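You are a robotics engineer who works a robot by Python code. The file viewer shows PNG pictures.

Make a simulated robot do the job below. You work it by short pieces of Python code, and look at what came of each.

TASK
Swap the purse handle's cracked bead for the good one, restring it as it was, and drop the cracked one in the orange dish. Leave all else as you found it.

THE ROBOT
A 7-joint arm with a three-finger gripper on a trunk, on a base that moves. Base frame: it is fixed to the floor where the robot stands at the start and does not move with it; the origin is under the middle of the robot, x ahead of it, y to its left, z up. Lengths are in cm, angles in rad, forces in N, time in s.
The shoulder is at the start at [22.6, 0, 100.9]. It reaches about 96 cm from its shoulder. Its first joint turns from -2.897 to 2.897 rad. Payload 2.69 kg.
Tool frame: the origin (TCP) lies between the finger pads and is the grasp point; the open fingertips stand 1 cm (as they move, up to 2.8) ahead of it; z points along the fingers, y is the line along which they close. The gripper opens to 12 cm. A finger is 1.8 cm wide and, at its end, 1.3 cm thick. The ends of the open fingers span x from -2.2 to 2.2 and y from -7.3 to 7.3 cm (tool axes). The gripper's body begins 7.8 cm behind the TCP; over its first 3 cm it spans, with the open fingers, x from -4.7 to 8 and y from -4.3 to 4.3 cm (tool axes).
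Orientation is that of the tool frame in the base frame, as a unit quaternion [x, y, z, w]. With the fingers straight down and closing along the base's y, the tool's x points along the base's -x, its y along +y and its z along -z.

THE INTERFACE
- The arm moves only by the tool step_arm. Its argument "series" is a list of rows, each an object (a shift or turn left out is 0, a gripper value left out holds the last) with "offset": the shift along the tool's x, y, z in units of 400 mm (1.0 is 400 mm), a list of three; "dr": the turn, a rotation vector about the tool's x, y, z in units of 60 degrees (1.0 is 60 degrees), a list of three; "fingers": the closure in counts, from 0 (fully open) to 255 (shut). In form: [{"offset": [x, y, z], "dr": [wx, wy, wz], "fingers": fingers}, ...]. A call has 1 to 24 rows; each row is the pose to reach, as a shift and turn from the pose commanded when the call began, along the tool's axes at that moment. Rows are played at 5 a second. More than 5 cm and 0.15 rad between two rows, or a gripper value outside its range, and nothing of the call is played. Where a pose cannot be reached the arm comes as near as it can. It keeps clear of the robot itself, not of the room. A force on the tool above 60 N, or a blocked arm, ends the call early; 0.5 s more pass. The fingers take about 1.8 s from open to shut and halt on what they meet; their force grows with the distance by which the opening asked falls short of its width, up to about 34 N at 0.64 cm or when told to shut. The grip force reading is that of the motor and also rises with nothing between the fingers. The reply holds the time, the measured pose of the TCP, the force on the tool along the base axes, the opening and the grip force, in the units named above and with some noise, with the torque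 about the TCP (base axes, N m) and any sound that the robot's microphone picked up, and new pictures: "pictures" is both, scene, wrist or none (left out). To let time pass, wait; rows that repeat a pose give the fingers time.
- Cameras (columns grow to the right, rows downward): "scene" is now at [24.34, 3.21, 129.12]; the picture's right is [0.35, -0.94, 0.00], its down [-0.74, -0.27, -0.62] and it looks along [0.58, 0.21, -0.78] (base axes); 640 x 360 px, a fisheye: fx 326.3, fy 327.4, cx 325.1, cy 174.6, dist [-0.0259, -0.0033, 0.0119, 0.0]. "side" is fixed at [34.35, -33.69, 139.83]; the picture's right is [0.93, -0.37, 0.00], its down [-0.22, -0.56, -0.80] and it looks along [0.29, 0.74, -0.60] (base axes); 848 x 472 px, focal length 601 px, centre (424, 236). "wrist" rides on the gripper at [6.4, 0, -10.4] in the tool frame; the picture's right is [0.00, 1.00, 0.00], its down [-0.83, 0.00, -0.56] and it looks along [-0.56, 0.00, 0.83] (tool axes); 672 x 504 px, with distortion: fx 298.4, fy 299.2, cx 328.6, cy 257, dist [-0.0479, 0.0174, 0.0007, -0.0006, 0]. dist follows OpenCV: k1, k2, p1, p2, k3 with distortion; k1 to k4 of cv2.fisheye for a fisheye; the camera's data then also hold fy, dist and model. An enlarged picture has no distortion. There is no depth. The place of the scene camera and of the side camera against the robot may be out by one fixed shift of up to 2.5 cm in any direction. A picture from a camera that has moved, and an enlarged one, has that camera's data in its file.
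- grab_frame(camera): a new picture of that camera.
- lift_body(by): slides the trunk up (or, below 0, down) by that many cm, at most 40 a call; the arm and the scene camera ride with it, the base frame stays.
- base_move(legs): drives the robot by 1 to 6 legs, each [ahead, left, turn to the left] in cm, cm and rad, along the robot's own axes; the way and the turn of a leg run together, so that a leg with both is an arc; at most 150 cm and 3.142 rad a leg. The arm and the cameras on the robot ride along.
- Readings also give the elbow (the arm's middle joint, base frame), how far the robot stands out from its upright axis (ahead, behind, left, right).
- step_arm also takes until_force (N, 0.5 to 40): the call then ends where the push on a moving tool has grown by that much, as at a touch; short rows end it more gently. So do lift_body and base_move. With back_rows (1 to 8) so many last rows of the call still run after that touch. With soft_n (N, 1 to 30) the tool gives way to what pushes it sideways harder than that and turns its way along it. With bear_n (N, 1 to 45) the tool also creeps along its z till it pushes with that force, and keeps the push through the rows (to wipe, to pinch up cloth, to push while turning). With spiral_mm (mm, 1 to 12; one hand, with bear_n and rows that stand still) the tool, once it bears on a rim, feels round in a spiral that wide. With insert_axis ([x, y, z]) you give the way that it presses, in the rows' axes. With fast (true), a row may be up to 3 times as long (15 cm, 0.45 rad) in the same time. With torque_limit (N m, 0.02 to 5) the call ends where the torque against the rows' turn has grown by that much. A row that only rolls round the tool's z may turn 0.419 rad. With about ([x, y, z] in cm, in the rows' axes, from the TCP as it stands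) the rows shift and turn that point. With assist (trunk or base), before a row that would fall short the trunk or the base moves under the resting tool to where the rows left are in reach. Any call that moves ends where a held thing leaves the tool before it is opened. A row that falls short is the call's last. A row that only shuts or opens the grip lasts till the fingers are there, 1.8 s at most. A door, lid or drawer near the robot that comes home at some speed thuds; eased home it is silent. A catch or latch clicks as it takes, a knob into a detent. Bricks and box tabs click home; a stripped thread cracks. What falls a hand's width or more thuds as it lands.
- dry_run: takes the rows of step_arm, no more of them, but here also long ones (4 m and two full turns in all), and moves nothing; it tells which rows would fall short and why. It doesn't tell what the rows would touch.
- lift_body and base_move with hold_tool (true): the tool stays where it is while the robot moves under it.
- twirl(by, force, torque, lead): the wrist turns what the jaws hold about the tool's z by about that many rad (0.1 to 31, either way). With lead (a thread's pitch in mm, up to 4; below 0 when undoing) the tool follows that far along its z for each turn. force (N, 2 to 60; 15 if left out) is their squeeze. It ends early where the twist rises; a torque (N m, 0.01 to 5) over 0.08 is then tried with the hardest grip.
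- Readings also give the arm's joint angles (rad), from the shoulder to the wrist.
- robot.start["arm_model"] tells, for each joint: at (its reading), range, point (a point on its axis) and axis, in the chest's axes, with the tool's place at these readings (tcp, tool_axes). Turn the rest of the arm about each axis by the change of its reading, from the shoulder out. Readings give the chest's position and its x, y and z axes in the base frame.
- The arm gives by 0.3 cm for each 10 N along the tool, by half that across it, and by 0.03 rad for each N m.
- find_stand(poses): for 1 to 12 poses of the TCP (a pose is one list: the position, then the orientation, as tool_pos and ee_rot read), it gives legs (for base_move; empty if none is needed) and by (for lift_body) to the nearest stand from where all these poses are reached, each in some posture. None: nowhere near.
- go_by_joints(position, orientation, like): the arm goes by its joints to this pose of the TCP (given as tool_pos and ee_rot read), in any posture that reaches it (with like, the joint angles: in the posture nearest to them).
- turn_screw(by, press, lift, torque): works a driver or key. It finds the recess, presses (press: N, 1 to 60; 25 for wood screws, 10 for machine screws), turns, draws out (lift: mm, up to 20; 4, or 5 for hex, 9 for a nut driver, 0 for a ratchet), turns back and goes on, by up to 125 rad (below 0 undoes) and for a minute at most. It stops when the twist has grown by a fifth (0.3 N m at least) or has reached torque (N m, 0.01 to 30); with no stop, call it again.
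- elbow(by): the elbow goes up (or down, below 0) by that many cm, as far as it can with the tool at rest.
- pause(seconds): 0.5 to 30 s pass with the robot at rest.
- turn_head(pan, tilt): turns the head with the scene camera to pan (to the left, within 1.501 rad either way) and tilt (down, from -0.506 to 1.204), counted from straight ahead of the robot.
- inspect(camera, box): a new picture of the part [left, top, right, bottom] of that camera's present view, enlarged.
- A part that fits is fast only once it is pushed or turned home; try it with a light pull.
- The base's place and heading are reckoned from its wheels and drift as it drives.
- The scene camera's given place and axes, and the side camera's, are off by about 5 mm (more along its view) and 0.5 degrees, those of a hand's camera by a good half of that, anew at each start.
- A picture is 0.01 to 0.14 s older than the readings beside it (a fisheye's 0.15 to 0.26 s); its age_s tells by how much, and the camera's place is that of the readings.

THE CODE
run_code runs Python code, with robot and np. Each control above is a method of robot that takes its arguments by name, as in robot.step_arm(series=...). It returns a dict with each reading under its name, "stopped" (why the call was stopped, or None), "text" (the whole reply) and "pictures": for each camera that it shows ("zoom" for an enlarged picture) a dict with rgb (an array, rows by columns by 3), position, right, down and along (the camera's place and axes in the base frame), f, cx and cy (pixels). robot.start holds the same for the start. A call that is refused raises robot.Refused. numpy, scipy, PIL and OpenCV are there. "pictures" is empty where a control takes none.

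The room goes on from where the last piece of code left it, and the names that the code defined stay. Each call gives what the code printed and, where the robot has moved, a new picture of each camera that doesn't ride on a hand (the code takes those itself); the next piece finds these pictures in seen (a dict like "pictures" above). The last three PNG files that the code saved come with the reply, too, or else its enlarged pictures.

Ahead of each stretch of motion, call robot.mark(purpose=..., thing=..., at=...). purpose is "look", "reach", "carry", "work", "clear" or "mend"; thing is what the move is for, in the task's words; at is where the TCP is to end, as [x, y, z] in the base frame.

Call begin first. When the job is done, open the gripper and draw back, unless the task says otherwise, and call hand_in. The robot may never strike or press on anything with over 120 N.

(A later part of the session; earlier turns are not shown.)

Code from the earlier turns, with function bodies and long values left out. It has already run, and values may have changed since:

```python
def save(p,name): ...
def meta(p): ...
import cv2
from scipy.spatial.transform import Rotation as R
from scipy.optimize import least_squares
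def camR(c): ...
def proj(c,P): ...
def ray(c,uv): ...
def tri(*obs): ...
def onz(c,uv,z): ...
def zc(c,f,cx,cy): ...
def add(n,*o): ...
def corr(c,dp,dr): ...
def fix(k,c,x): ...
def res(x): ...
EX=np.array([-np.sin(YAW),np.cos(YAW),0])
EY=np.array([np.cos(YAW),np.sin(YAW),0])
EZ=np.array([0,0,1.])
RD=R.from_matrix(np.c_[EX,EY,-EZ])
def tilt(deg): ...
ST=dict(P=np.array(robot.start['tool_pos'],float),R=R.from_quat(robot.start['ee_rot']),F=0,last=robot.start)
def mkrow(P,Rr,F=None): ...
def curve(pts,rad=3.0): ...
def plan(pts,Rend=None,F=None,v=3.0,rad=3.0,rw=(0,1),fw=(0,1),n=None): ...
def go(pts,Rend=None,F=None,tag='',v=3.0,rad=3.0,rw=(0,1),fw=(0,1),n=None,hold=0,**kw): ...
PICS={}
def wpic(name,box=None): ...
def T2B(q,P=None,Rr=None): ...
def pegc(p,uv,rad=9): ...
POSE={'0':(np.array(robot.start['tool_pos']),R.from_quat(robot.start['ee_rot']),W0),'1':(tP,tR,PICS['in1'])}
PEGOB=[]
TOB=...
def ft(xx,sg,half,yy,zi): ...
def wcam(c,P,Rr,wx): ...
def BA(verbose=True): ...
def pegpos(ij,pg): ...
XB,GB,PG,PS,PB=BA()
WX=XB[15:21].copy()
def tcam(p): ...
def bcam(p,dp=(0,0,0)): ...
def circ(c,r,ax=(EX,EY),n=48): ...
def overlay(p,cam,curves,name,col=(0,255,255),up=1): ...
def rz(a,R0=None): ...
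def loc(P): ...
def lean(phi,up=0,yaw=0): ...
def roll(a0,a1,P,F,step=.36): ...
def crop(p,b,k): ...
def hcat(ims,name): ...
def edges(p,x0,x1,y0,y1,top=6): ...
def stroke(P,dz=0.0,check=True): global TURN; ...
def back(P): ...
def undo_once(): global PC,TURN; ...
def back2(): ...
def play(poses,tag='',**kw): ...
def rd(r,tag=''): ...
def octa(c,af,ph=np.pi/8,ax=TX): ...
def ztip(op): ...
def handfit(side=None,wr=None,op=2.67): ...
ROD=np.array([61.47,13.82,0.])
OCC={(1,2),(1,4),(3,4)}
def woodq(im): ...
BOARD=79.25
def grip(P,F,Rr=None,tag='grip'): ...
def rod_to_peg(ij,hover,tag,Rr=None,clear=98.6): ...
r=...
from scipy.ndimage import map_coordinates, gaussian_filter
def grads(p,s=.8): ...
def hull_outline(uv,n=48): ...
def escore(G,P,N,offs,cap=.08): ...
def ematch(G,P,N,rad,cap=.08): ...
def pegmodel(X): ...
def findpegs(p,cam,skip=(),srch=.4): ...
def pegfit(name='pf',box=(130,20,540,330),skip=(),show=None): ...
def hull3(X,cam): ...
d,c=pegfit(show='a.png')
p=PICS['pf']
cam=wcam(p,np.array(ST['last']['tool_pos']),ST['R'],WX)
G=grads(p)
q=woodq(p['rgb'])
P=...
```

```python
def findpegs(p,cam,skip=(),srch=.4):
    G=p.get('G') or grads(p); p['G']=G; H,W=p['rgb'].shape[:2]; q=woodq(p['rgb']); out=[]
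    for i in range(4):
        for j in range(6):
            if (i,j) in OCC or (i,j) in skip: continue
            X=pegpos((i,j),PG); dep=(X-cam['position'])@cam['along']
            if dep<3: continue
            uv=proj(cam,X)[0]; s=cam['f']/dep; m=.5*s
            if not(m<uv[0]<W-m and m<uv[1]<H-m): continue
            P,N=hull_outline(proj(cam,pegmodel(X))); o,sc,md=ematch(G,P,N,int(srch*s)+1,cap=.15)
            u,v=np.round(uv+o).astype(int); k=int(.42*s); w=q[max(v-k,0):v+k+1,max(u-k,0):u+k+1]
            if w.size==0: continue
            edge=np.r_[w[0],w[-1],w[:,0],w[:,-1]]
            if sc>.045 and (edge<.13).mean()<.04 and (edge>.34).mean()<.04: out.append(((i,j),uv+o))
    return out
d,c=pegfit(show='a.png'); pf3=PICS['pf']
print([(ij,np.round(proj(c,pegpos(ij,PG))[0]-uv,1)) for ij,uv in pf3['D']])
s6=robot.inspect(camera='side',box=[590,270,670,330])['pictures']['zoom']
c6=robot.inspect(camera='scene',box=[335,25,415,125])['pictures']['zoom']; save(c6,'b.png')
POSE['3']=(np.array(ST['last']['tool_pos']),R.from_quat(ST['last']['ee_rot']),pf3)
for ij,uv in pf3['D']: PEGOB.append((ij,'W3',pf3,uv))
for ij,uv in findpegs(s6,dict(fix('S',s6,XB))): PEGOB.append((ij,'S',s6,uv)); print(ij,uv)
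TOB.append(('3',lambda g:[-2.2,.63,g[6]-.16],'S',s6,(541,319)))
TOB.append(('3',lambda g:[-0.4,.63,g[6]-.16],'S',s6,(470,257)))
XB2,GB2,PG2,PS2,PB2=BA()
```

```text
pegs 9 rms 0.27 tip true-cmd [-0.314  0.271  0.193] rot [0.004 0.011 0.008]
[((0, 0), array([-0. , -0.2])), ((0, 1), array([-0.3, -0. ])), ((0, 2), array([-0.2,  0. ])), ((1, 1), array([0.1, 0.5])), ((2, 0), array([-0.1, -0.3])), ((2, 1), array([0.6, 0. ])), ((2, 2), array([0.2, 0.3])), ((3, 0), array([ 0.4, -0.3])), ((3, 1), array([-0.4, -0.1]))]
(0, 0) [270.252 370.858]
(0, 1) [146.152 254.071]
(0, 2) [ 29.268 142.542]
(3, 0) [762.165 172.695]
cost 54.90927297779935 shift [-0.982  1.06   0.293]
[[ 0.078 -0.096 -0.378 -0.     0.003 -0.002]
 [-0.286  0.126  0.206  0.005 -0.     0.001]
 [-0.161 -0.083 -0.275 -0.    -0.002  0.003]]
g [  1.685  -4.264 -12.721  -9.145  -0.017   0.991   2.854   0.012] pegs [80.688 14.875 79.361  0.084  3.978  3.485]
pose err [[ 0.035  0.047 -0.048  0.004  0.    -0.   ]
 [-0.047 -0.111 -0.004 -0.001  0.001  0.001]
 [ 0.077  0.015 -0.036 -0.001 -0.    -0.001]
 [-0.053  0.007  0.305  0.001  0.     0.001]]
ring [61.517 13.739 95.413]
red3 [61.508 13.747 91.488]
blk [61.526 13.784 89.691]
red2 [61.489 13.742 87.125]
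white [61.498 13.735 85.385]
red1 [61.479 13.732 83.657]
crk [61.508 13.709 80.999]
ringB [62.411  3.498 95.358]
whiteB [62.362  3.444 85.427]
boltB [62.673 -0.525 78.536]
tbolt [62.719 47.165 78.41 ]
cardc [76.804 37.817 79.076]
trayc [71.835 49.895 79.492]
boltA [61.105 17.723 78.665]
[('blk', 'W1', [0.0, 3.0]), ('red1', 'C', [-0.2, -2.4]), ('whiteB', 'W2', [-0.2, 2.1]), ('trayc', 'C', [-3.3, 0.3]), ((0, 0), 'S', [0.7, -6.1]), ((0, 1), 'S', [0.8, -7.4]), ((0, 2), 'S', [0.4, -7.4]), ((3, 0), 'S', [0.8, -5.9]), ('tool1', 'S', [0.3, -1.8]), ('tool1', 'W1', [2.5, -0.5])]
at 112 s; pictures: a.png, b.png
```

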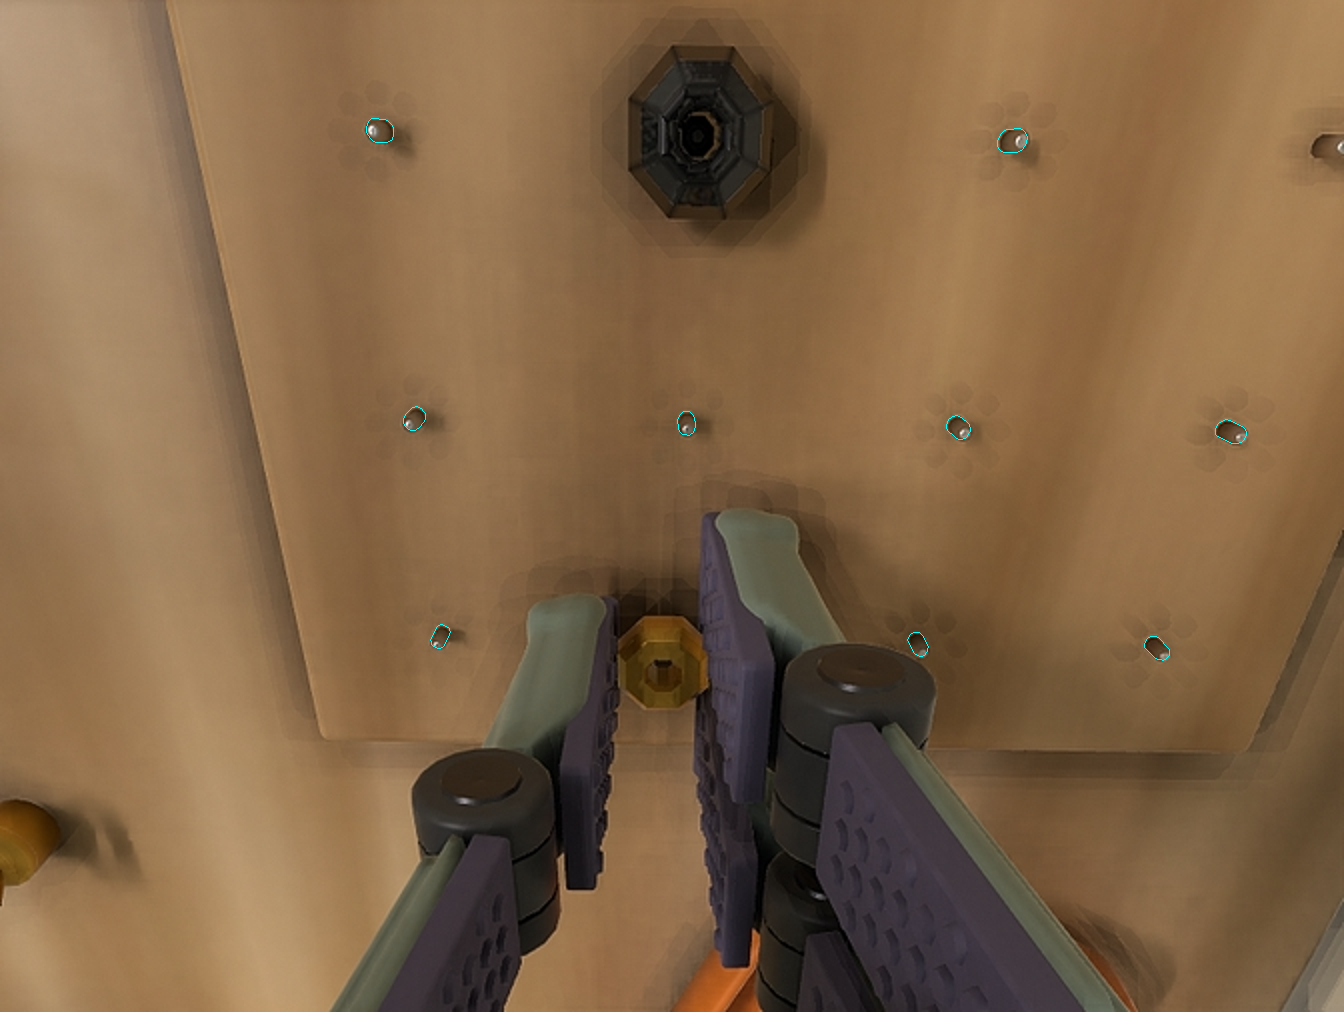

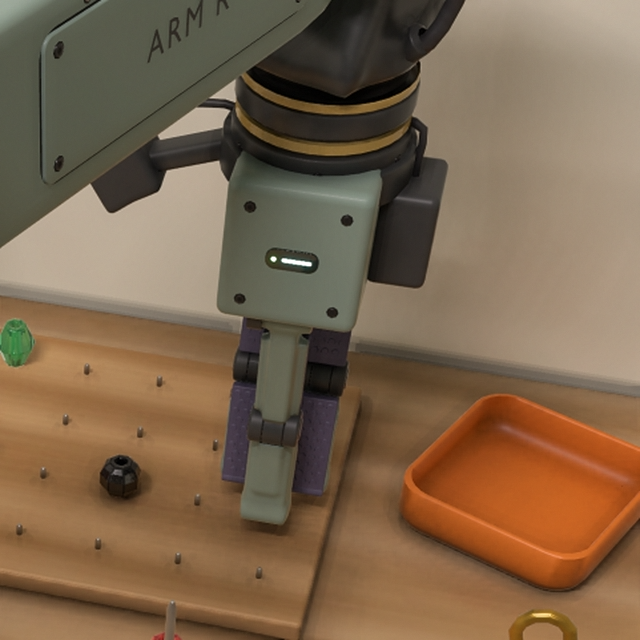

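```python
NEW=[]
for ij,k,c,uv in PEGOB:
    if c is pf3 or c is s6: NEW.append((ij,k,c,uv)); continue
    cam=wcam(c,*PS2[k[1:]],XB2[15:21]) if k[0]=='W' else fix(k,c,XB2)
    if 'G' not in c: c['G']=grads(c)
    X=pegpos(ij,PG2); s=cam['f']/((X-cam['position'])@cam['along'])
    P,N=hull_outline(proj(cam,pegmodel(X))); o,sc,md=ematch(c['G'],P,N,int(.2*s)+1,cap=.15); NEW.append((ij,k,c,proj(cam,X)[0]+o))
PEGOB=NEW
XB2,GB2,PG2,PS2,PB2=BA()
```

```text
cost 30.755448416431122 shift [-1.056  1.003  0.284]
[[ 0.124 -0.119 -0.377  0.     0.003 -0.002]
 [-0.327  0.182  0.187  0.004 -0.001  0.002]
 [-0.17  -0.096 -0.235  0.001 -0.002  0.002]]
g [  1.692  -4.199 -12.653  -9.063  -0.014   0.994   2.828   0.002] pegs [80.715 14.827 79.09   0.084  3.987  3.49 ]
pose err [[ 0.02   0.04  -0.076  0.003  0.001 -0.001]
 [-0.07  -0.09   0.011 -0.001  0.001  0.001]
 [ 0.078  0.02  -0.024 -0.001 -0.    -0.001]
 [-0.021  0.002  0.121  0.     0.001  0.001]]
ring [61.516 13.704 95.355]
red3 [61.505 13.712 91.425]
blk [61.523 13.75  89.629]
red2 [61.481 13.703 87.061]
white [61.494 13.696 85.318]
red1 [61.466 13.688 83.591]
crk [61.504 13.668 80.927]
ringB [62.398  3.442 95.319]
whiteB [62.369  3.389 85.364]
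boltB [62.646 -0.595 78.502]
tbolt [62.713 47.135 78.359]
cardc [76.812 37.784 79.019]
trayc [71.839 49.857 79.442]
boltA [61.118 17.687 78.583]
[('blk', 'W1', [-0.0, 2.8]), ('red1', 'C', [-0.1, -2.0]), ('whiteB', 'W2', [-0.5, 1.9]), ('trayc', 'C', [-2.6, 0.4]), ('tool1', 'S', [0.5, -2.0]), ('tool0', 'W0', [1.8, 0.6]), ('tool0', 'W0', [-1.2, -2.2]), ('tool1', 'W1', [2.4, -0.6]), ('tool2', 'W2', [0.8, 2.0]), ('tool3', 'S', [-3.1, -0.5]), ('tool3', 'S', [-2.0, 0.5])]
at 112 s; pictures: none, as the robot has not moved
```

```python
XB,PG=XB2,PG2; WX=XB[15:21].copy(); BOARD=PG[2]-.22
d,c=pegfit()
def over(ij,zt,d,off=(0,.053,2.4),Rr=None):
    Rr=RD if Rr is None else Rr
    T=pegpos(ij,PG); o=Rr.apply(off); return np.array([T[0]-o[0],T[1]-o[1],zt])-d
T=over((1,0),BOARD+2.81+.7,d)
r=play([(ST['P']+(T-ST['P'])*k,RD,233) for k in(.6,1,1)],'sp3_adj')
d2,c=pegfit(); print('miss',ST['P']+d2-(T+d))
p=wpic('x',[290,160,370,260]); overlay(p,tcam(p),[octa([0,.053,2.15],1.42),octa([0,.053,2.62],1.42)],'b.png')
z=robot.inspect(camera='side',box=[615,285,665,320]); save(z['pictures']['zoom'],'c.png')
```

```text
pegs 9 rms 0.25 tip true-cmd [-0.273  0.216 -0.169] rot [0.004 0.011 0.007]
sp3_adj t 112.4 cmd [84.91 14.94 82.55] err [-0.02  0.18  0.12] F [0.3, -0.2, 0.4] open 1.26 gf 9.1  
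pegs 9 rms 0.29 tip true-cmd [-0.102  0.225  0.007] rot [0.002 0.01  0.007]
miss [0.172 0.009 0.177]
at 112 s; pictures: scene, side, b.png, c.png
```

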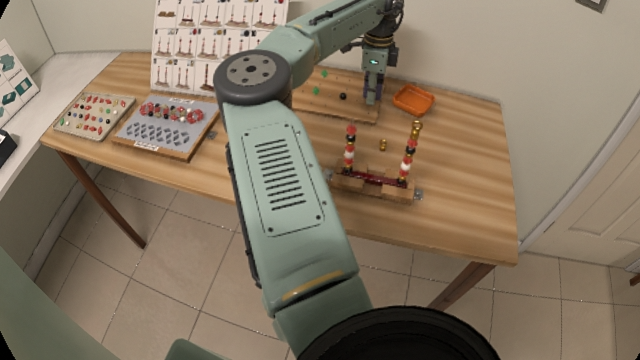

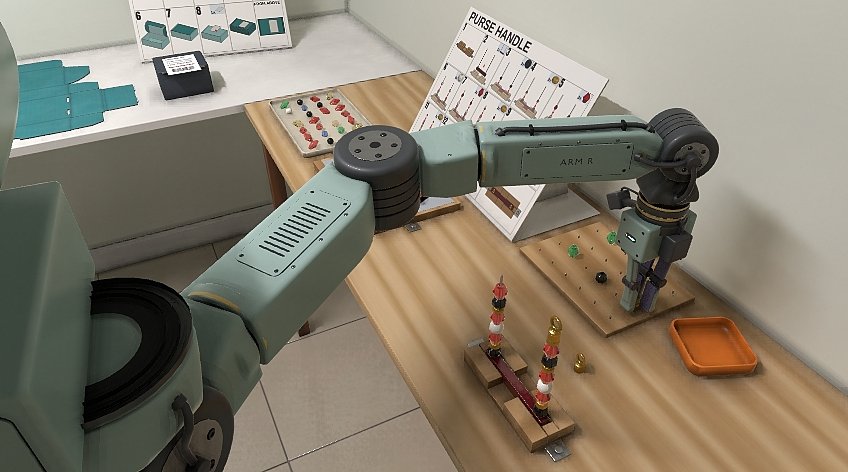

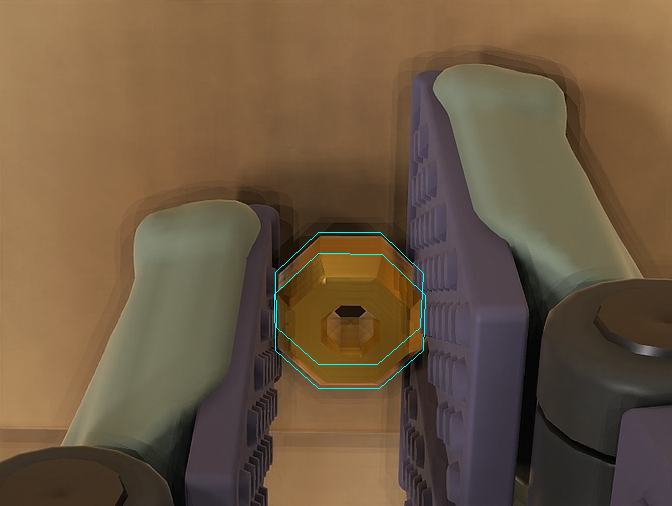

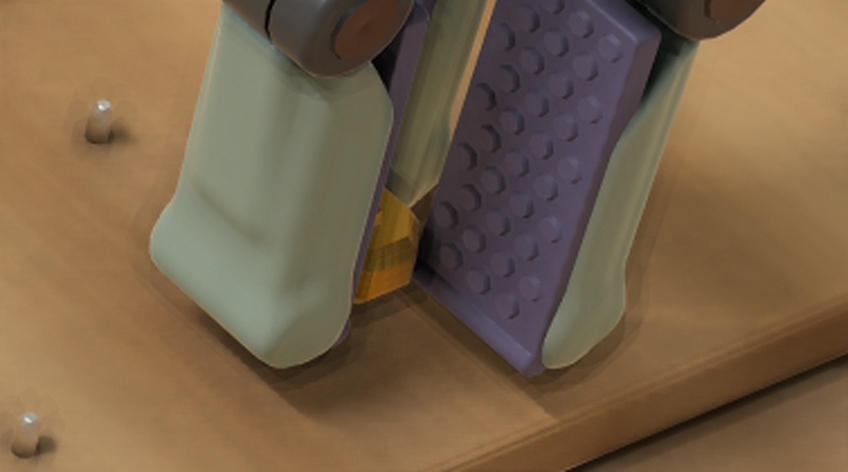

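```python
T=over((1,0),BOARD+2.81+.08,d2*[.85,1,1]+d*[.15,0,0])
H=np.array([T[0],T[1],ST['P'][2]])
r=play([(H+(T-H)*k,RD,233) for k in(.1,.3,.55,.8,1,1,1)],'sp3_down',until_force=3)
d3,c=pegfit(); print('miss',ST['P']+d3-over((1,0),BOARD+2.81,0))
z=robot.inspect(camera='side',box=[615,285,665,320]); save(z['pictures']['zoom'],'c.png')
p=wpic('x',[290,160,370,260]); overlay(p,tcam(p),[octa([0,.053,2.15],1.42),octa([0,.053,2.62],1.42)],'b.png')
```

```text
sp3_down t 114.0 cmd [84.76 14.93 81.75] err [-0.05  0.1  -0.01] F [-0.17, -0.19, 1.91] open 1.26 gf 8.8  
pegs 9 rms 0.28 tip true-cmd [-0.137  0.109  0.011] rot [0.004 0.008 0.006]
miss [-0.01  -0.115  0.084]
at 114 s; pictures: scene, side, c.png, b.png
```

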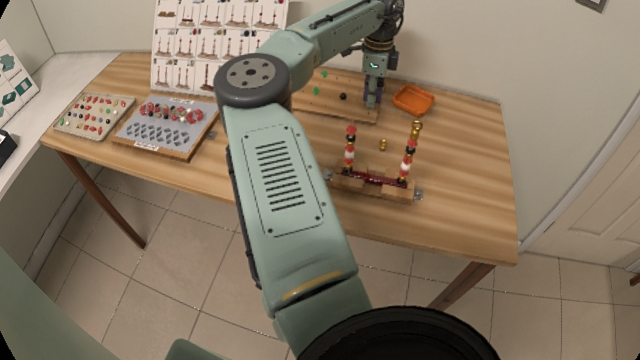

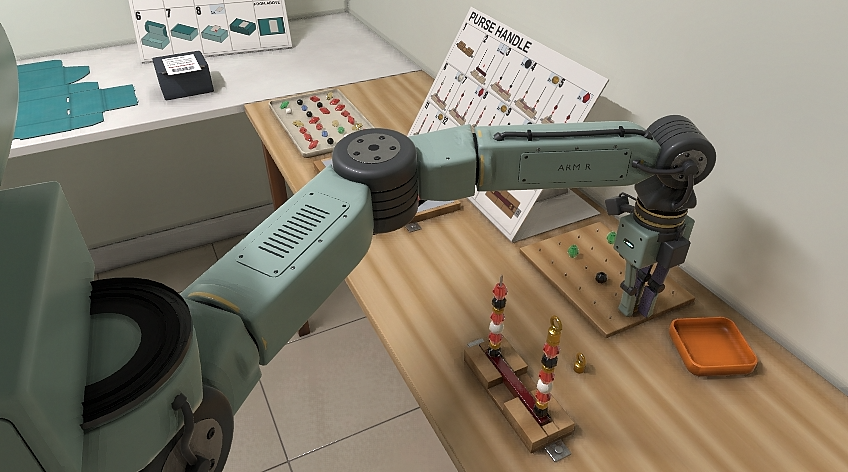

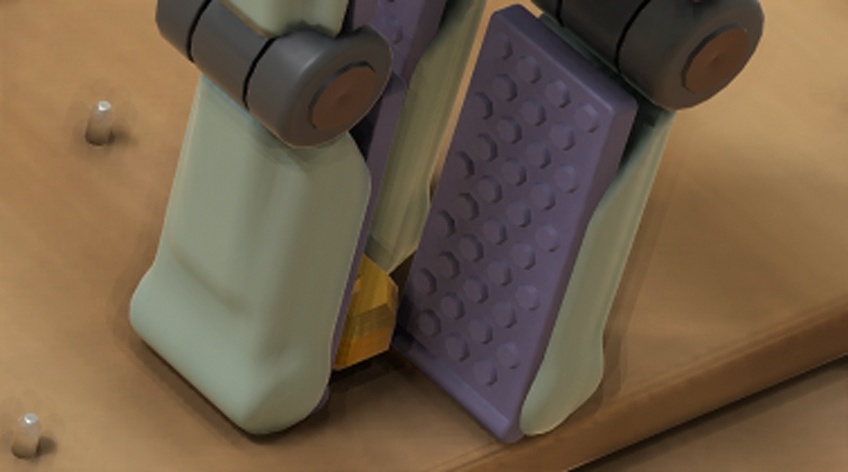

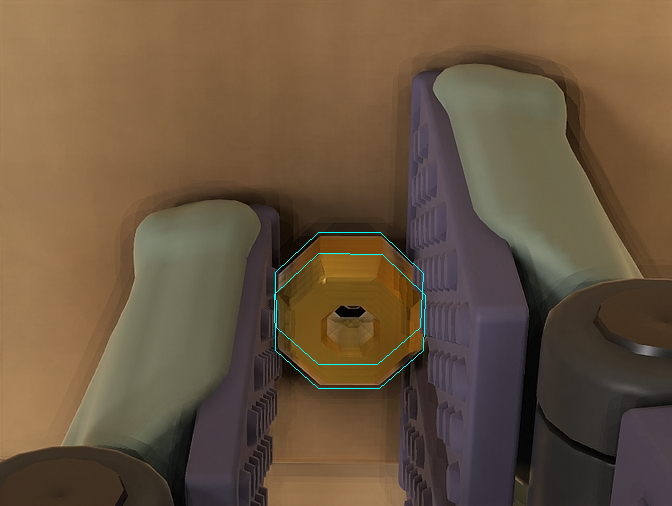

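```python
s7=z['pictures']['zoom']; c7=fix('S',s7,XB); X=pegpos((1,0),PG); Pt=ST['P']+d3
overlay(s7,c7,[hull3(pegmodel(pegpos(ij,PG)),c7) for ij in((1,0),(0,0),(1,1))]+[octa([X[0],X[1],BOARD],1.1,ax=(EX,EY)),[Pt+RD.apply([-2.2,.63,2.66])],[Pt+RD.apply([-.9,-.63,2.66])]],'c.png')
p=wpic('x',[318,195,346,225]); cc=wcam(p,ST['P']+PICS['pf']['x'][:3],R.from_rotvec(PICS['pf']['x'][3:])*RD,WX); overlay(p,cc,[hull3(pegmodel(X),cc)],'b.png')
```

```text
at 114 s; pictures: c.png, b.png
```

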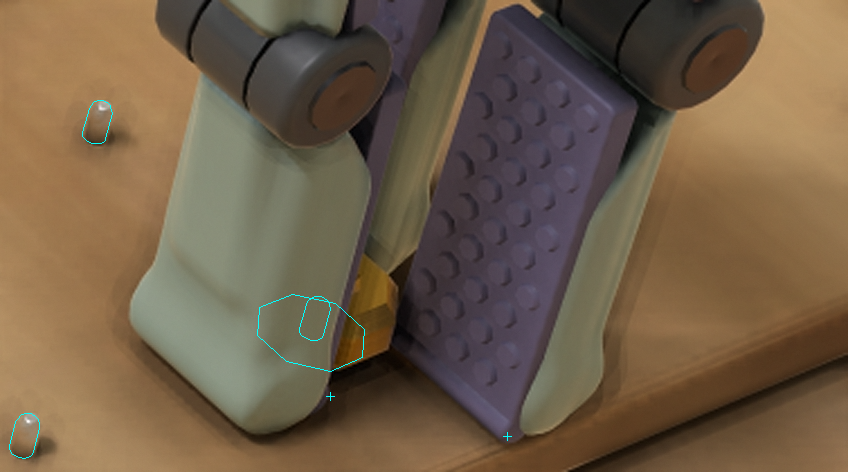

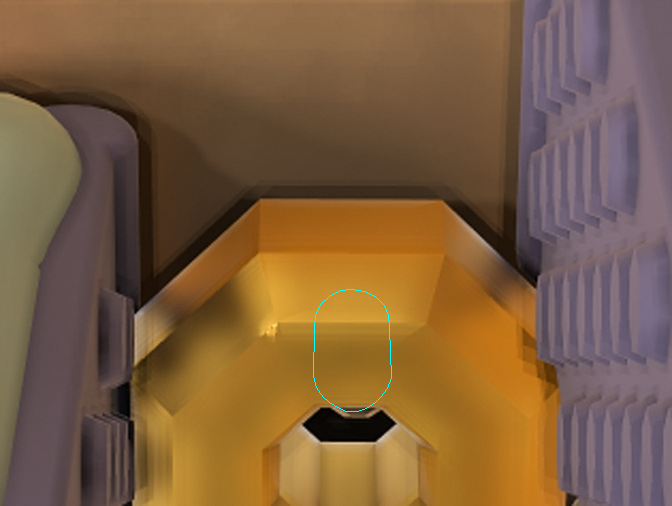

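```python
PROF=dict(sp=[(-.44,.55),(-.235,.71),(.235,.71),(.44,.55)],red=[(-1,.42),(0,.86),(1,.42)],rnd=[(-.75,.38),(-.47,.7),(0,.86),(.47,.7),(.75,.38)])
HALF=dict(sp=.44,red=1.0,rnd=.75); ZC=dict(sp=2.38,red=2.14,rnd=2.24); YC=dict(sp=.053,red=.025,rnd=.025); FG=dict(sp=234,red=227,rnd=227)
def beadmodel(kind,c,ph,Rr=None):
    Rr=RD if Rr is None else Rr; ax=(Rr.inv().apply(EX),Rr.inv().apply(EY)); up=Rr.inv().apply(EZ)
    return np.vstack([octa(np.array(c)+z*up,2*r,ph,ax) for z,r in PROF[kind]])
def beadfit(kind,c0,show=None,srch=.36,Rr=None,box=(290,160,370,260),held=False):
    # c0: expected centre in the tool frame; the height (along the bead's axis) is taken as known
    Rr=ST['R'] if Rr is None else Rr
    p=wpic('bf',list(box)); G=grads(p,1.2); cam=tcam(p); c0=np.array(c0,float); s=cam['f']/((c0-cam['position'])@cam['along']); best=None
    for ph in np.radians(np.arange(0,45,3.75)):
        P,N=hull_outline(proj(cam,beadmodel(kind,c0,ph,Rr)),96)
        g=np.arange(-srch*s,srch*s,2.); offs=np.array([(a,b) for a in g for b in g]); sc=escore(G,P,N,offs,.05)
        if best is None or sc.max()>best[0]: best=(sc.max(),ph,offs[sc.argmax()])
    _,ph0,o0=best; best=None
    for ph in ph0+np.radians([-2.5,-1.25,0,1.25,2.5]):
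        P,N=hull_outline(proj(cam,beadmodel(kind,c0,ph,Rr)),96); o,sc,_=ematch(G,P+o0,N,2,.05)
        if best is None or sc>best[0]: best=(sc,ph,o+o0)
    sc,ph,o=best; up=Rr.inv().apply(EZ); oo,dd=ray(cam,proj(cam,c0)[0]+o); c=oo+dd*((c0-oo)@up)/(dd@up)
    print('bead',kind,'in tool',np.round(c,3),'phase',round(np.degrees(ph),1),'score',round(sc,3))
    if show: overlay(p,cam,[hull3(beadmodel(kind,c,ph,Rr),cam)],show)
    return c,ph,sc
OPEN=195
def release(tag):
    P=ST['P'].copy(); return play([(P+[0,0,.06],ST['R'],ST['F']-12),(P+[0,0,.14],ST['R'],OPEN+6)],tag)
def peg_to_rod(zt,tag,F=OPEN,Rr=None,T=None):
    P=ST['P'].copy(); T=ROD+[0,0,zt] if T is None else T; hi=98.8
    return go([P+[0,0,6],[ROD[0]+7,ROD[1]+(P[1]-ROD[1])*.3,hi],[T[0],T[1],hi],T],RD if Rr is None else Rr,F,tag=tag,v=2.6,rad=2.0,fw=(0,.3),hold=2)
PARK={}; PARK['sp3']=(1,0); OCC.add((1,0))
robot.mark(purpose='clear',thing="the top gold spacer",at=list(ST['P']+[0,0,5]))
r=release('rel')
robot.mark(purpose='reach',thing="the top red bead",at=[ROD[0],ROD[1],93.58])
r=peg_to_rod(91.44+ZC['red'],'red3_at')
c,ph,sc=beadfit('red',[0,0,ZC['red']],'b.png')
z=robot.inspect(camera='side',box=[600,275,670,325]); save(z['pictures']['zoom'],'c.png')
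```

```text
rel t 115.0 cmd [84.76 14.93 81.89] err [ 0.05  0.15 -0.04] F [-1.8, 0.1, 1.8] open 2.49 gf 0.1  
red3_at t 119.5 cmd [61.47 13.82 93.58] err [ 0.13 -0.05  0.04] F [0.25, 0.03, -0.13] open 2.72 gf 0.1  
bead red in tool [-0.044 -0.048  2.14 ] phase 25.0 score 0.039
at 120 s; pictures: scene, side, b.png, c.png
```

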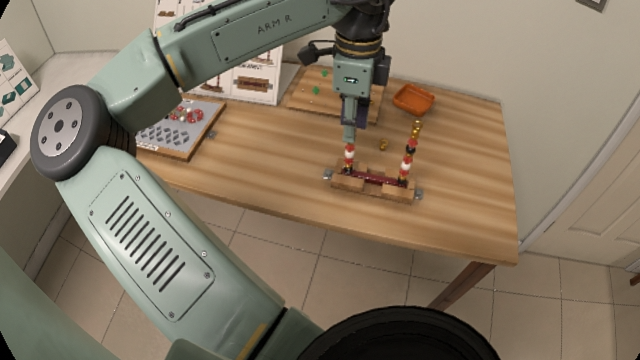

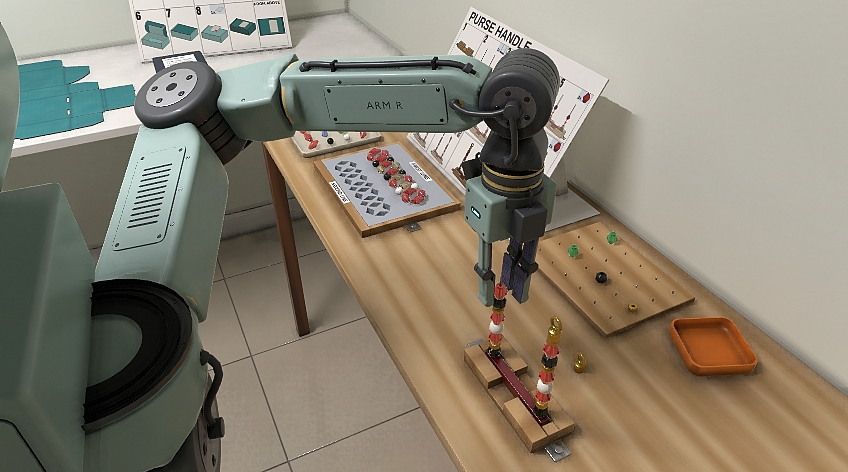

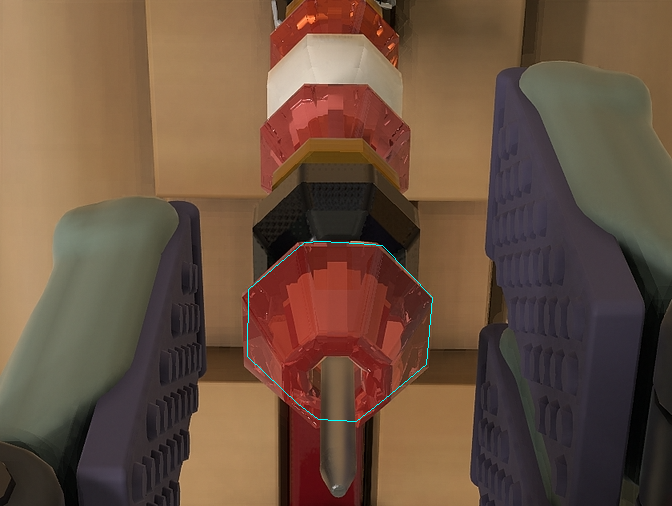

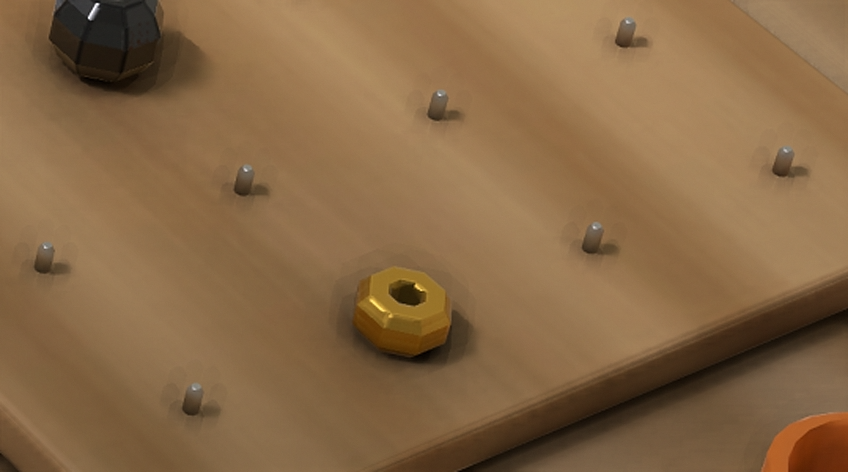

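```python
PROF['red']=[(-1,.44),(0,.885),(1,.44)]; PROF['rnd']=[(-.75,.38),(-.47,.72),(0,.885),(.47,.72),(.75,.38)]; FG.update(red=226,rnd=226)
BIAS=np.array([-.15,.17,-.03])
def take(kind,c,tag,dz=0):
    want=np.array([0,YC[kind],c[2]]); P=ST['P']+ST['R'].apply(c-want)+[0,0,dz]
    r=grip(P,FG[kind],ST['R'],tag); lo,hi=(1.15,1.5) if kind=='sp' else (1.5,1.95)
    assert lo<r['opening']<hi and r['gripper_force']>4,'bad grip'
    return r
def rod_to_peg(ij,kind,tag,clear=98.3,hov=1.0):
    P=ST['P'].copy(); T=over(ij,BOARD+ZC[kind]+HALF[kind]+hov,BIAS,(0,YC[kind],ZC[kind]))
    top=np.array([P[0],P[1],clear+1.5])
    pl=plan([top,[P[0]+6,P[1]+(T[1]-P[1])*.3,clear+1.5],T+[0,0,6],T],RD,ST['F'],v=2.6,rad=2.0,n=22)
    return play(pl+[pl[-1]]*2,tag)
def set_on_peg(ij,kind,c,d,tag,gap=.15):
    T=over(ij,BOARD+c[2]+HALF[kind]+gap,d,c); H=np.array([T[0],T[1],ST['P'][2]]); F=ST['F']
    r=play([(H+(T-H)*k,RD,F) for k in(.1,.25,.5,.8,1,1,1)],tag,until_force=3)
    d3,_=pegfit(skip=[ij]); miss=ST['P']+d3-over(ij,BOARD+c[2]+HALF[kind],0,c); print('miss',miss)
    return r,miss
def release(tag):
    P=ST['P'].copy(); return play([(P+[0,0,.08],ST['R'],ST['F']-12),(P+[0,0,.2],ST['R'],OPEN+4)],tag)
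c,ph,sc=beadfit('red',[0,0,ZC['red']])
r=take('red',c,'red3_grip')
robot.mark(purpose='carry',thing="the top red bead, to a free peg",at=list(pegpos((2,0),PG)+[0,0,3]))
r=rod_to_peg((2,0),'red','red3_carry')
c,ph,sc=beadfit('red',[0,.025,ZC['red']],'b.png',srch=.2)
d,_=pegfit(skip=[(2,0)])
```

```text
bead red in tool [-0.104 -0.074  2.14 ] phase 21.2 score 0.047
red3_grip t 121.0 cmd [61.38 13.71 93.58] err [ 0.01 -0.02 -0.12] F [0.11, 0.06, 0.09] open 1.69 gf 14.5  
red3_carry t 125.9 cmd [88.79 15.33 83.04] err [ 0.09  0.05 -0.29] F [0.19, 0.15, -0.67] open 1.69 gf 14.1  
bead red in tool [-0.092  0.032  2.14 ] phase 22.5 score 0.048
pegs 8 rms 0.29 tip true-cmd [-0.098  0.144 -0.145] rot [ 0.002 -0.     0.006]
at 126 s; pictures: scene, side, b.png
```

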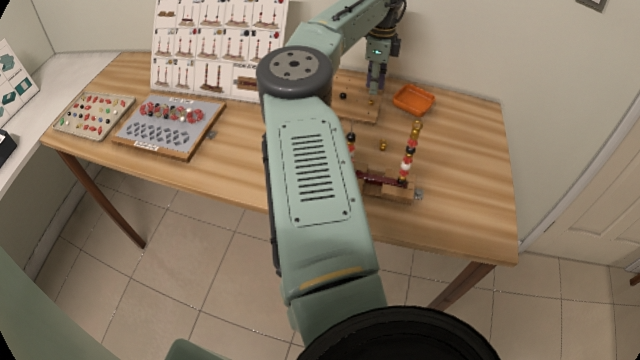

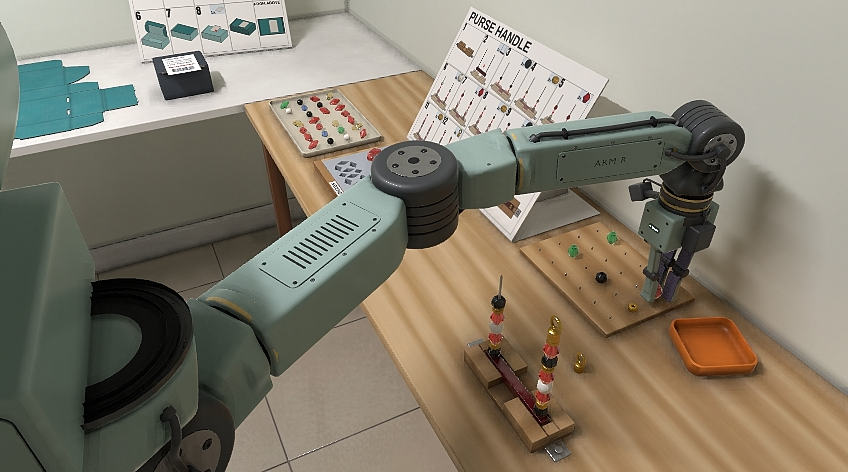

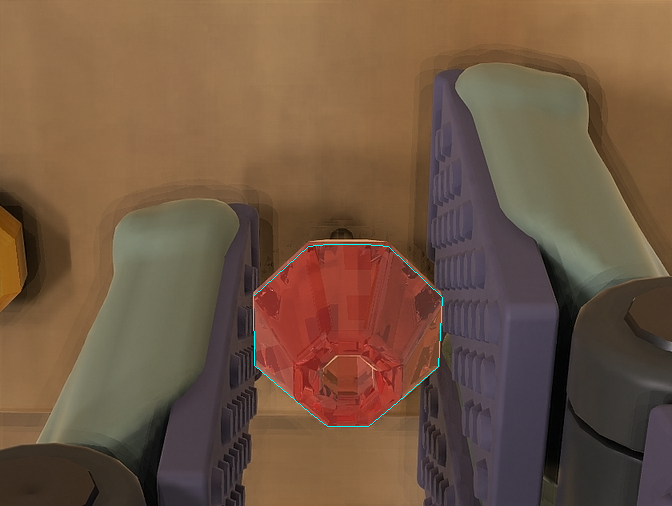

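```python
c=np.array([-.04,.03,2.07])
r,miss=set_on_peg((2,0),'red',c,d,'red3_down',gap=.1)
if r['stopped'] is None and np.hypot(*miss[:2])<.2 and miss[2]<.3 and r['mean force'][2]<2.5:
    PARK['red3']=(2,0); OCC.add((2,0))
    robot.mark(purpose='clear',thing="the top red bead",at=list(ST['P']+[0,0,5]))
    r=release('rel')
    robot.mark(purpose='reach',thing="the upper black bead",at=[ROD[0],ROD[1],91.9])
    r=peg_to_rod(89.66+ZC['rnd'],'blk_at',T=ROD+[-.05,-.03,89.66+ZC['rnd']])
    c,ph,sc=beadfit('rnd',[0,0,ZC['rnd']],'b.png')
z=robot.inspect(camera='side',box=[590,260,690,330]); save(z['pictures']['zoom'],'c.png')
```

```text
red3_down t 127.5 cmd [88.73 15.39 82.18] err [-0.16  0.02 -0.27] F [0.91, -0.41, -0.24] open 1.69 gf 14.0  
pegs 8 rms 0.19 tip true-cmd [-0.172  0.072 -0.137] rot [-0.    -0.003  0.009]
miss [-0.074 -0.072  0.108]
rel t 128.4 cmd [88.73 15.39 82.38] err [-0.14  0.06 -0.1 ] F [0.1, 0.0, -0.4] open 2.63 gf 0.1  
Traceback (most recent call last):
  File "code53", line 9, in <module>
    r=peg_to_rod(89.66+ZC['rnd'],'blk_at',T=ROD+[-.05,-.03,89.66+ZC['rnd']])
  File "code51", line 28, in peg_to_rod
    return go([P+[0,0,6],[ROD[0]+7,ROD[1]+(P[1]-ROD[1])*.3,hi],[T[0],T[1],hi],T],RD if Rr is None else Rr,F,tag=tag,v=2.6,rad=2.0,fw=(0,.3),hold=2)
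  File "code11", line 35, in go
    p=plan(pts,Rend,F,v,rad,rw,fw,n); return play(p+[p[-1]]*hold,tag,**kw)
                                             ~~~~^^^^^^^^^^^^^^^^^^^^^^^^^
  File "code41", line 6, in play
    r=robot.step_arm(series=rows,**kw)
Refused: the rows must be a list of 1 to 24 entries
at 128 s; pictures: scene, side, 226_zoom.png
```

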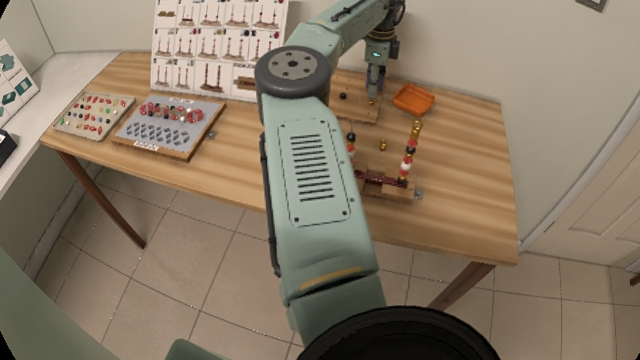

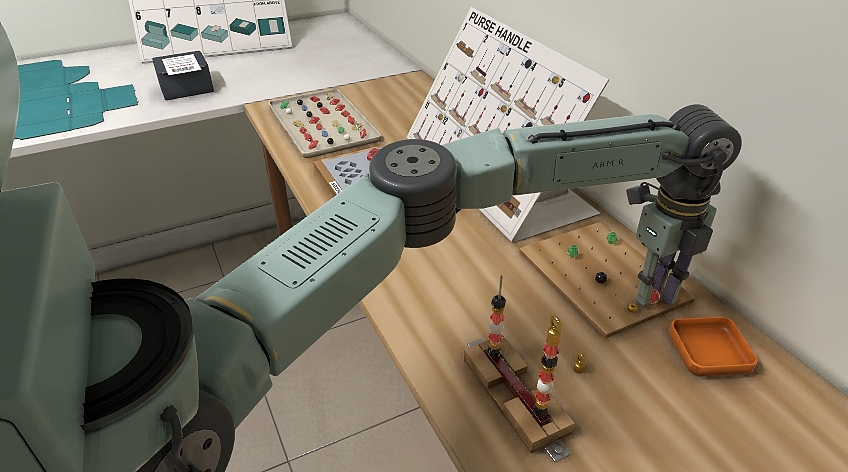

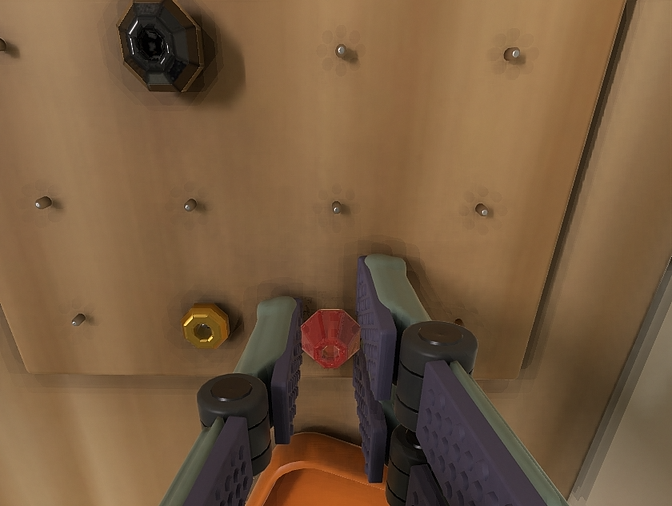

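```python
def plan2(pts,Rend=None,F=None,v=4.2,rad=2.5,slow=(),acc=1.1,rs=None,fs=(0,4),vend=.35):
    # slow: list of (point, speed per row); rs: (from, to) in path length (negative: from the end) over which the hand turns
    C=curve([ST['P']]+list(pts),rad); s=np.r_[0,np.cumsum(np.linalg.norm(np.diff(C,axis=0),axis=1))]; L=s[-1]
    u=np.linspace(0,L,int(L/.05)+2); X=np.c_[[np.interp(u,s,C[:,k]) for k in range(3)]].T; du=u[1]
    Rend=ST['R'] if Rend is None else Rend; rv=(ST['R'].inv()*Rend).as_rotvec(); ang=np.linalg.norm(rv)
    a,b=(0,L) if rs is None else [x if x>=0 else L+x for x in rs]
    V=np.full(len(u),float(v))
    if ang>1e-3: V[(u>=a)&(u<=b)]=min(v,.135*(b-a)/ang)
    brk=None
    for Q,w in slow:
        dd=np.linalg.norm(X-Q,axis=1); V=np.where(dd<=dd.min()+.6,np.minimum(V,w),V); brk=u[dd.argmin()]
    V[0]=.4; V[-1]=vend
    for i in range(1,len(u)): V[i]=min(V[i],np.sqrt(V[i-1]**2+2*acc*du))
    for i in range(len(u)-2,-1,-1): V[i]=min(V[i],np.sqrt(V[i+1]**2+2*acc*du))
    t=np.r_[0,np.cumsum(du/((V[1:]+V[:-1])/2))]; n=int(np.ceil(t[-1])); uu=np.interp(np.arange(1,n+1)/n*t[-1],t,u)
    out=[(np.array([np.interp(x,u,X[:,k]) for k in range(3)]),ST['R']*R.from_rotvec(rv*np.clip((x-a)/(b-a),0,1)),ST['F'] if F is None else ST['F']+(F-ST['F'])*np.clip((x-fs[0])/(fs[1]-fs[0]),0,1)) for x in uu]
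    return out,(None if brk is None else int(np.argmin(abs(uu-brk)))+1)
def go2(pts,Rend=None,F=None,tag='',hold=2,**kw):
    pl,k=plan2(pts,Rend,F,**kw); pl=pl+[pl[-1]]*hold
    if len(pl)>24:
        k=k if k and k<=24 and len(pl)-k<=24 else len(pl)//2
        r=play(pl[:k],tag+'.1'); assert r['stopped'] is None
        pl=pl[k:]
    return play(pl,tag)
HIZ=99.3
def peg_to_rod(T,tag,F=OPEN):
    P=ST['P'].copy(); top=np.array([T[0],T[1],HIZ])
    return go2([P+[0,0,5],[ROD[0]+7,ROD[1]+(P[1]-ROD[1])*.3,HIZ],top,T],RD,F,tag,rad=2.0,slow=[(top+[0,0,-1.5],1.1)])
def rod_to_peg(ij,kind,tag,hov=1.0):
    P=ST['P'].copy(); T=over(ij,BOARD+ZC[kind]+HALF[kind]+hov,BIAS,(0,YC[kind],ZC[kind])); top=np.array([P[0],P[1],HIZ+.8])
    return go2([top,[P[0]+6,P[1]+(T[1]-P[1])*.3,HIZ+.8],T+[0,0,5],T],RD,None,tag,rad=2.0,slow=[(top+[0,0,-1.7],1.2)])
r=peg_to_rod(ROD+[-.05,-.03,89.66+ZC['rnd']],'blk_at')
c,ph,sc=beadfit('rnd',[0,0,ZC['rnd']],'b.png')
z=robot.inspect(camera='side',box=[590,260,690,330]); save(z['pictures']['zoom'],'c.png')
```

```text
blk_at t 132.1 cmd [61.42 13.79 91.9 ] err [-0.04  0.11 -0.04] F [0.46, 0.05, -0.52] open 2.72 gf 0.2  
bead rnd in tool [-0.081 -0.017  2.24 ] phase 21.2 score 0.037
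at 132 s; pictures: scene, side, b.png, c.png
```

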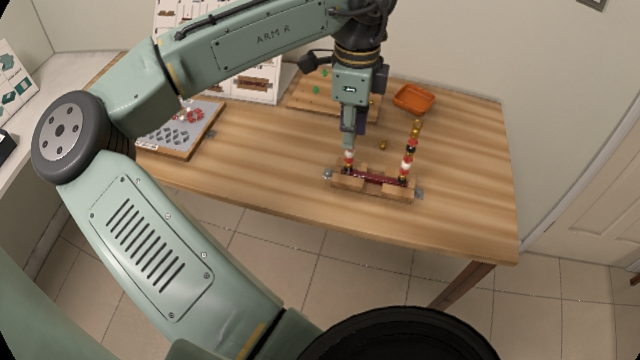

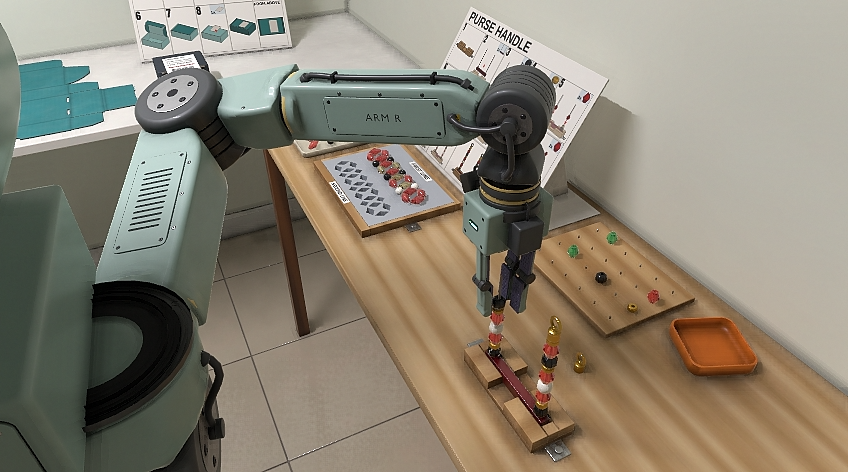

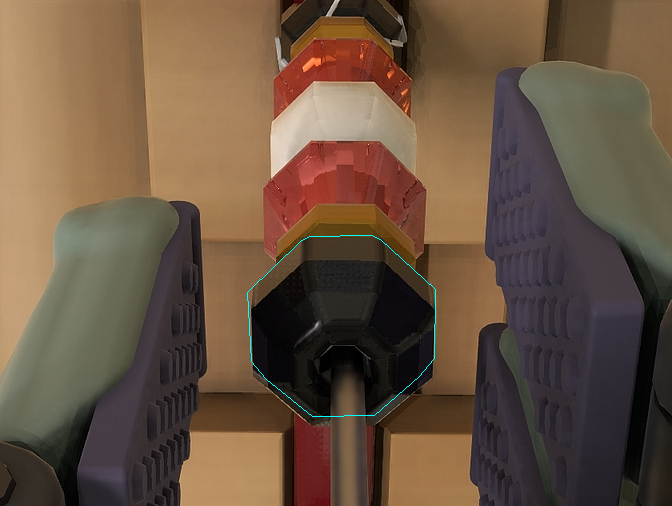

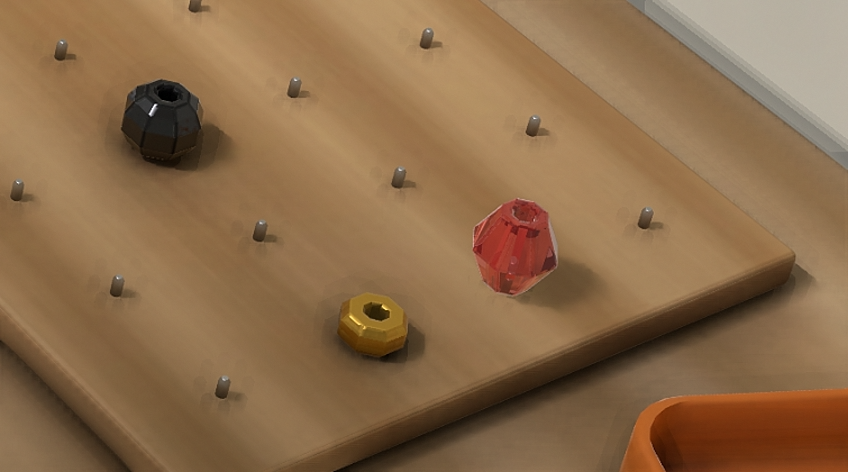

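```python
PROF['rnd']=[(-.78,.38),(-.55,.73),(0,.885),(.55,.73),(.78,.38)]; HALF['rnd']=.78
BIAS=np.array([-.14,.11,-.1])
def inhand(kind,show=None):
    c,ph,sc=beadfit(kind,[0,YC[kind],ZC[kind]],show,srch=.22)
    # the V of the two fingers centres it; share what is left between x and height
    return np.array([c[0]*.45,c[1],c[2]+c[0]*.55/.5])
def unstring(name,kind,c,ij,label):
    r=take(kind,c,name+'_grip')
    robot.mark(purpose='carry',thing=label+", to a free peg",at=list(pegpos(ij,PG)+[0,0,2.9]))
    r=rod_to_peg(ij,kind,name+'_carry'); assert r['stopped'] is None and r['gripper_force']>4
    c=inhand(kind,'a.png'); d,_=pegfit(skip=[ij])
    r,miss=set_on_peg(ij,kind,c,d,name+'_down',gap=.12)
    assert r['stopped'] is None and np.hypot(*miss[:2])<.2 and miss[2]<.32 and r['mean force'][2]<3,'check placing'
    PARK[name]=ij; OCC.add(ij)
    robot.mark(purpose='clear',thing=label,at=list(ST['P']+[0,0,5]))
    release('rel')
def next_on_rod(kind,z,label):
    T=ROD+[-.06,-.06,z+ZC[kind]]
    robot.mark(purpose='reach',thing=label,at=list(T))
    r=peg_to_rod(T,'at'); return beadfit(kind,[0,0,ZC[kind]],'b.png')[0]
def boardpic(name='c.png'):
    z=robot.inspect(camera='side',box=[560,235,690,335]); save(z['pictures']['zoom'],name)
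unstring('blk','rnd',c,(2,1),'the upper black bead')
c=next_on_rod('sp',88.46,'the middle gold spacer')
boardpic()
```

```text
blk_grip t 133.7 cmd [61.39 13.71 91.9 ] err [-0.01 -0.04  0.02] F [0.0, 0.12, 0.2] open 1.62 gf 10.9  
blk_carry t 137.4 cmd [88.48 18.86 82.99] err [-0.1  -0.03 -0.23] F [0.36, -0.21, -0.4] open 1.62 gf 10.8  
bead rnd in tool [0.021 0.033 2.24 ] phase 22.5 score 0.044
pegs 10 rms 0.26 tip true-cmd [-0.101 -0.025 -0.211] rot [0.001 0.002 0.009]
blk_down t 139.0 cmd [88.44 18.99 82.24] err [-0.06  0.    0.02] F [1.41, -1.48, 1.5] open 1.62 gf 10.7  
pegs 9 rms 0.29 tip true-cmd [-0.158  0.085  0.008] rot [-0.002 -0.     0.008]
miss [-0.057  0.11   0.339]
Traceback (most recent call last):
  File "code55", line 24, in <module>
    unstring('blk','rnd',c,(2,1),'the upper black bead')
    ~~~~~~~~^^^^^^^^^^^^^^^^^^^^^^^^^^^^^^^^^^^^^^^^^^^^
  File "code55", line 14, in unstring
    assert r['stopped'] is None and np.hypot(*miss[:2])<.2 and miss[2]<.32 and r['mean force'][2]<3,'check placing'
           ^^^^^^^^^^^^^^^^^^^^^^^^^^^^^^^^^^^^^^^^^^^^^^^^^^^^^^^^^^^^^^^^^^^^^^^^^^^^^^^^^^^^^^^^
AssertionError: check placing
at 139 s; pictures: scene, side, a.png
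```

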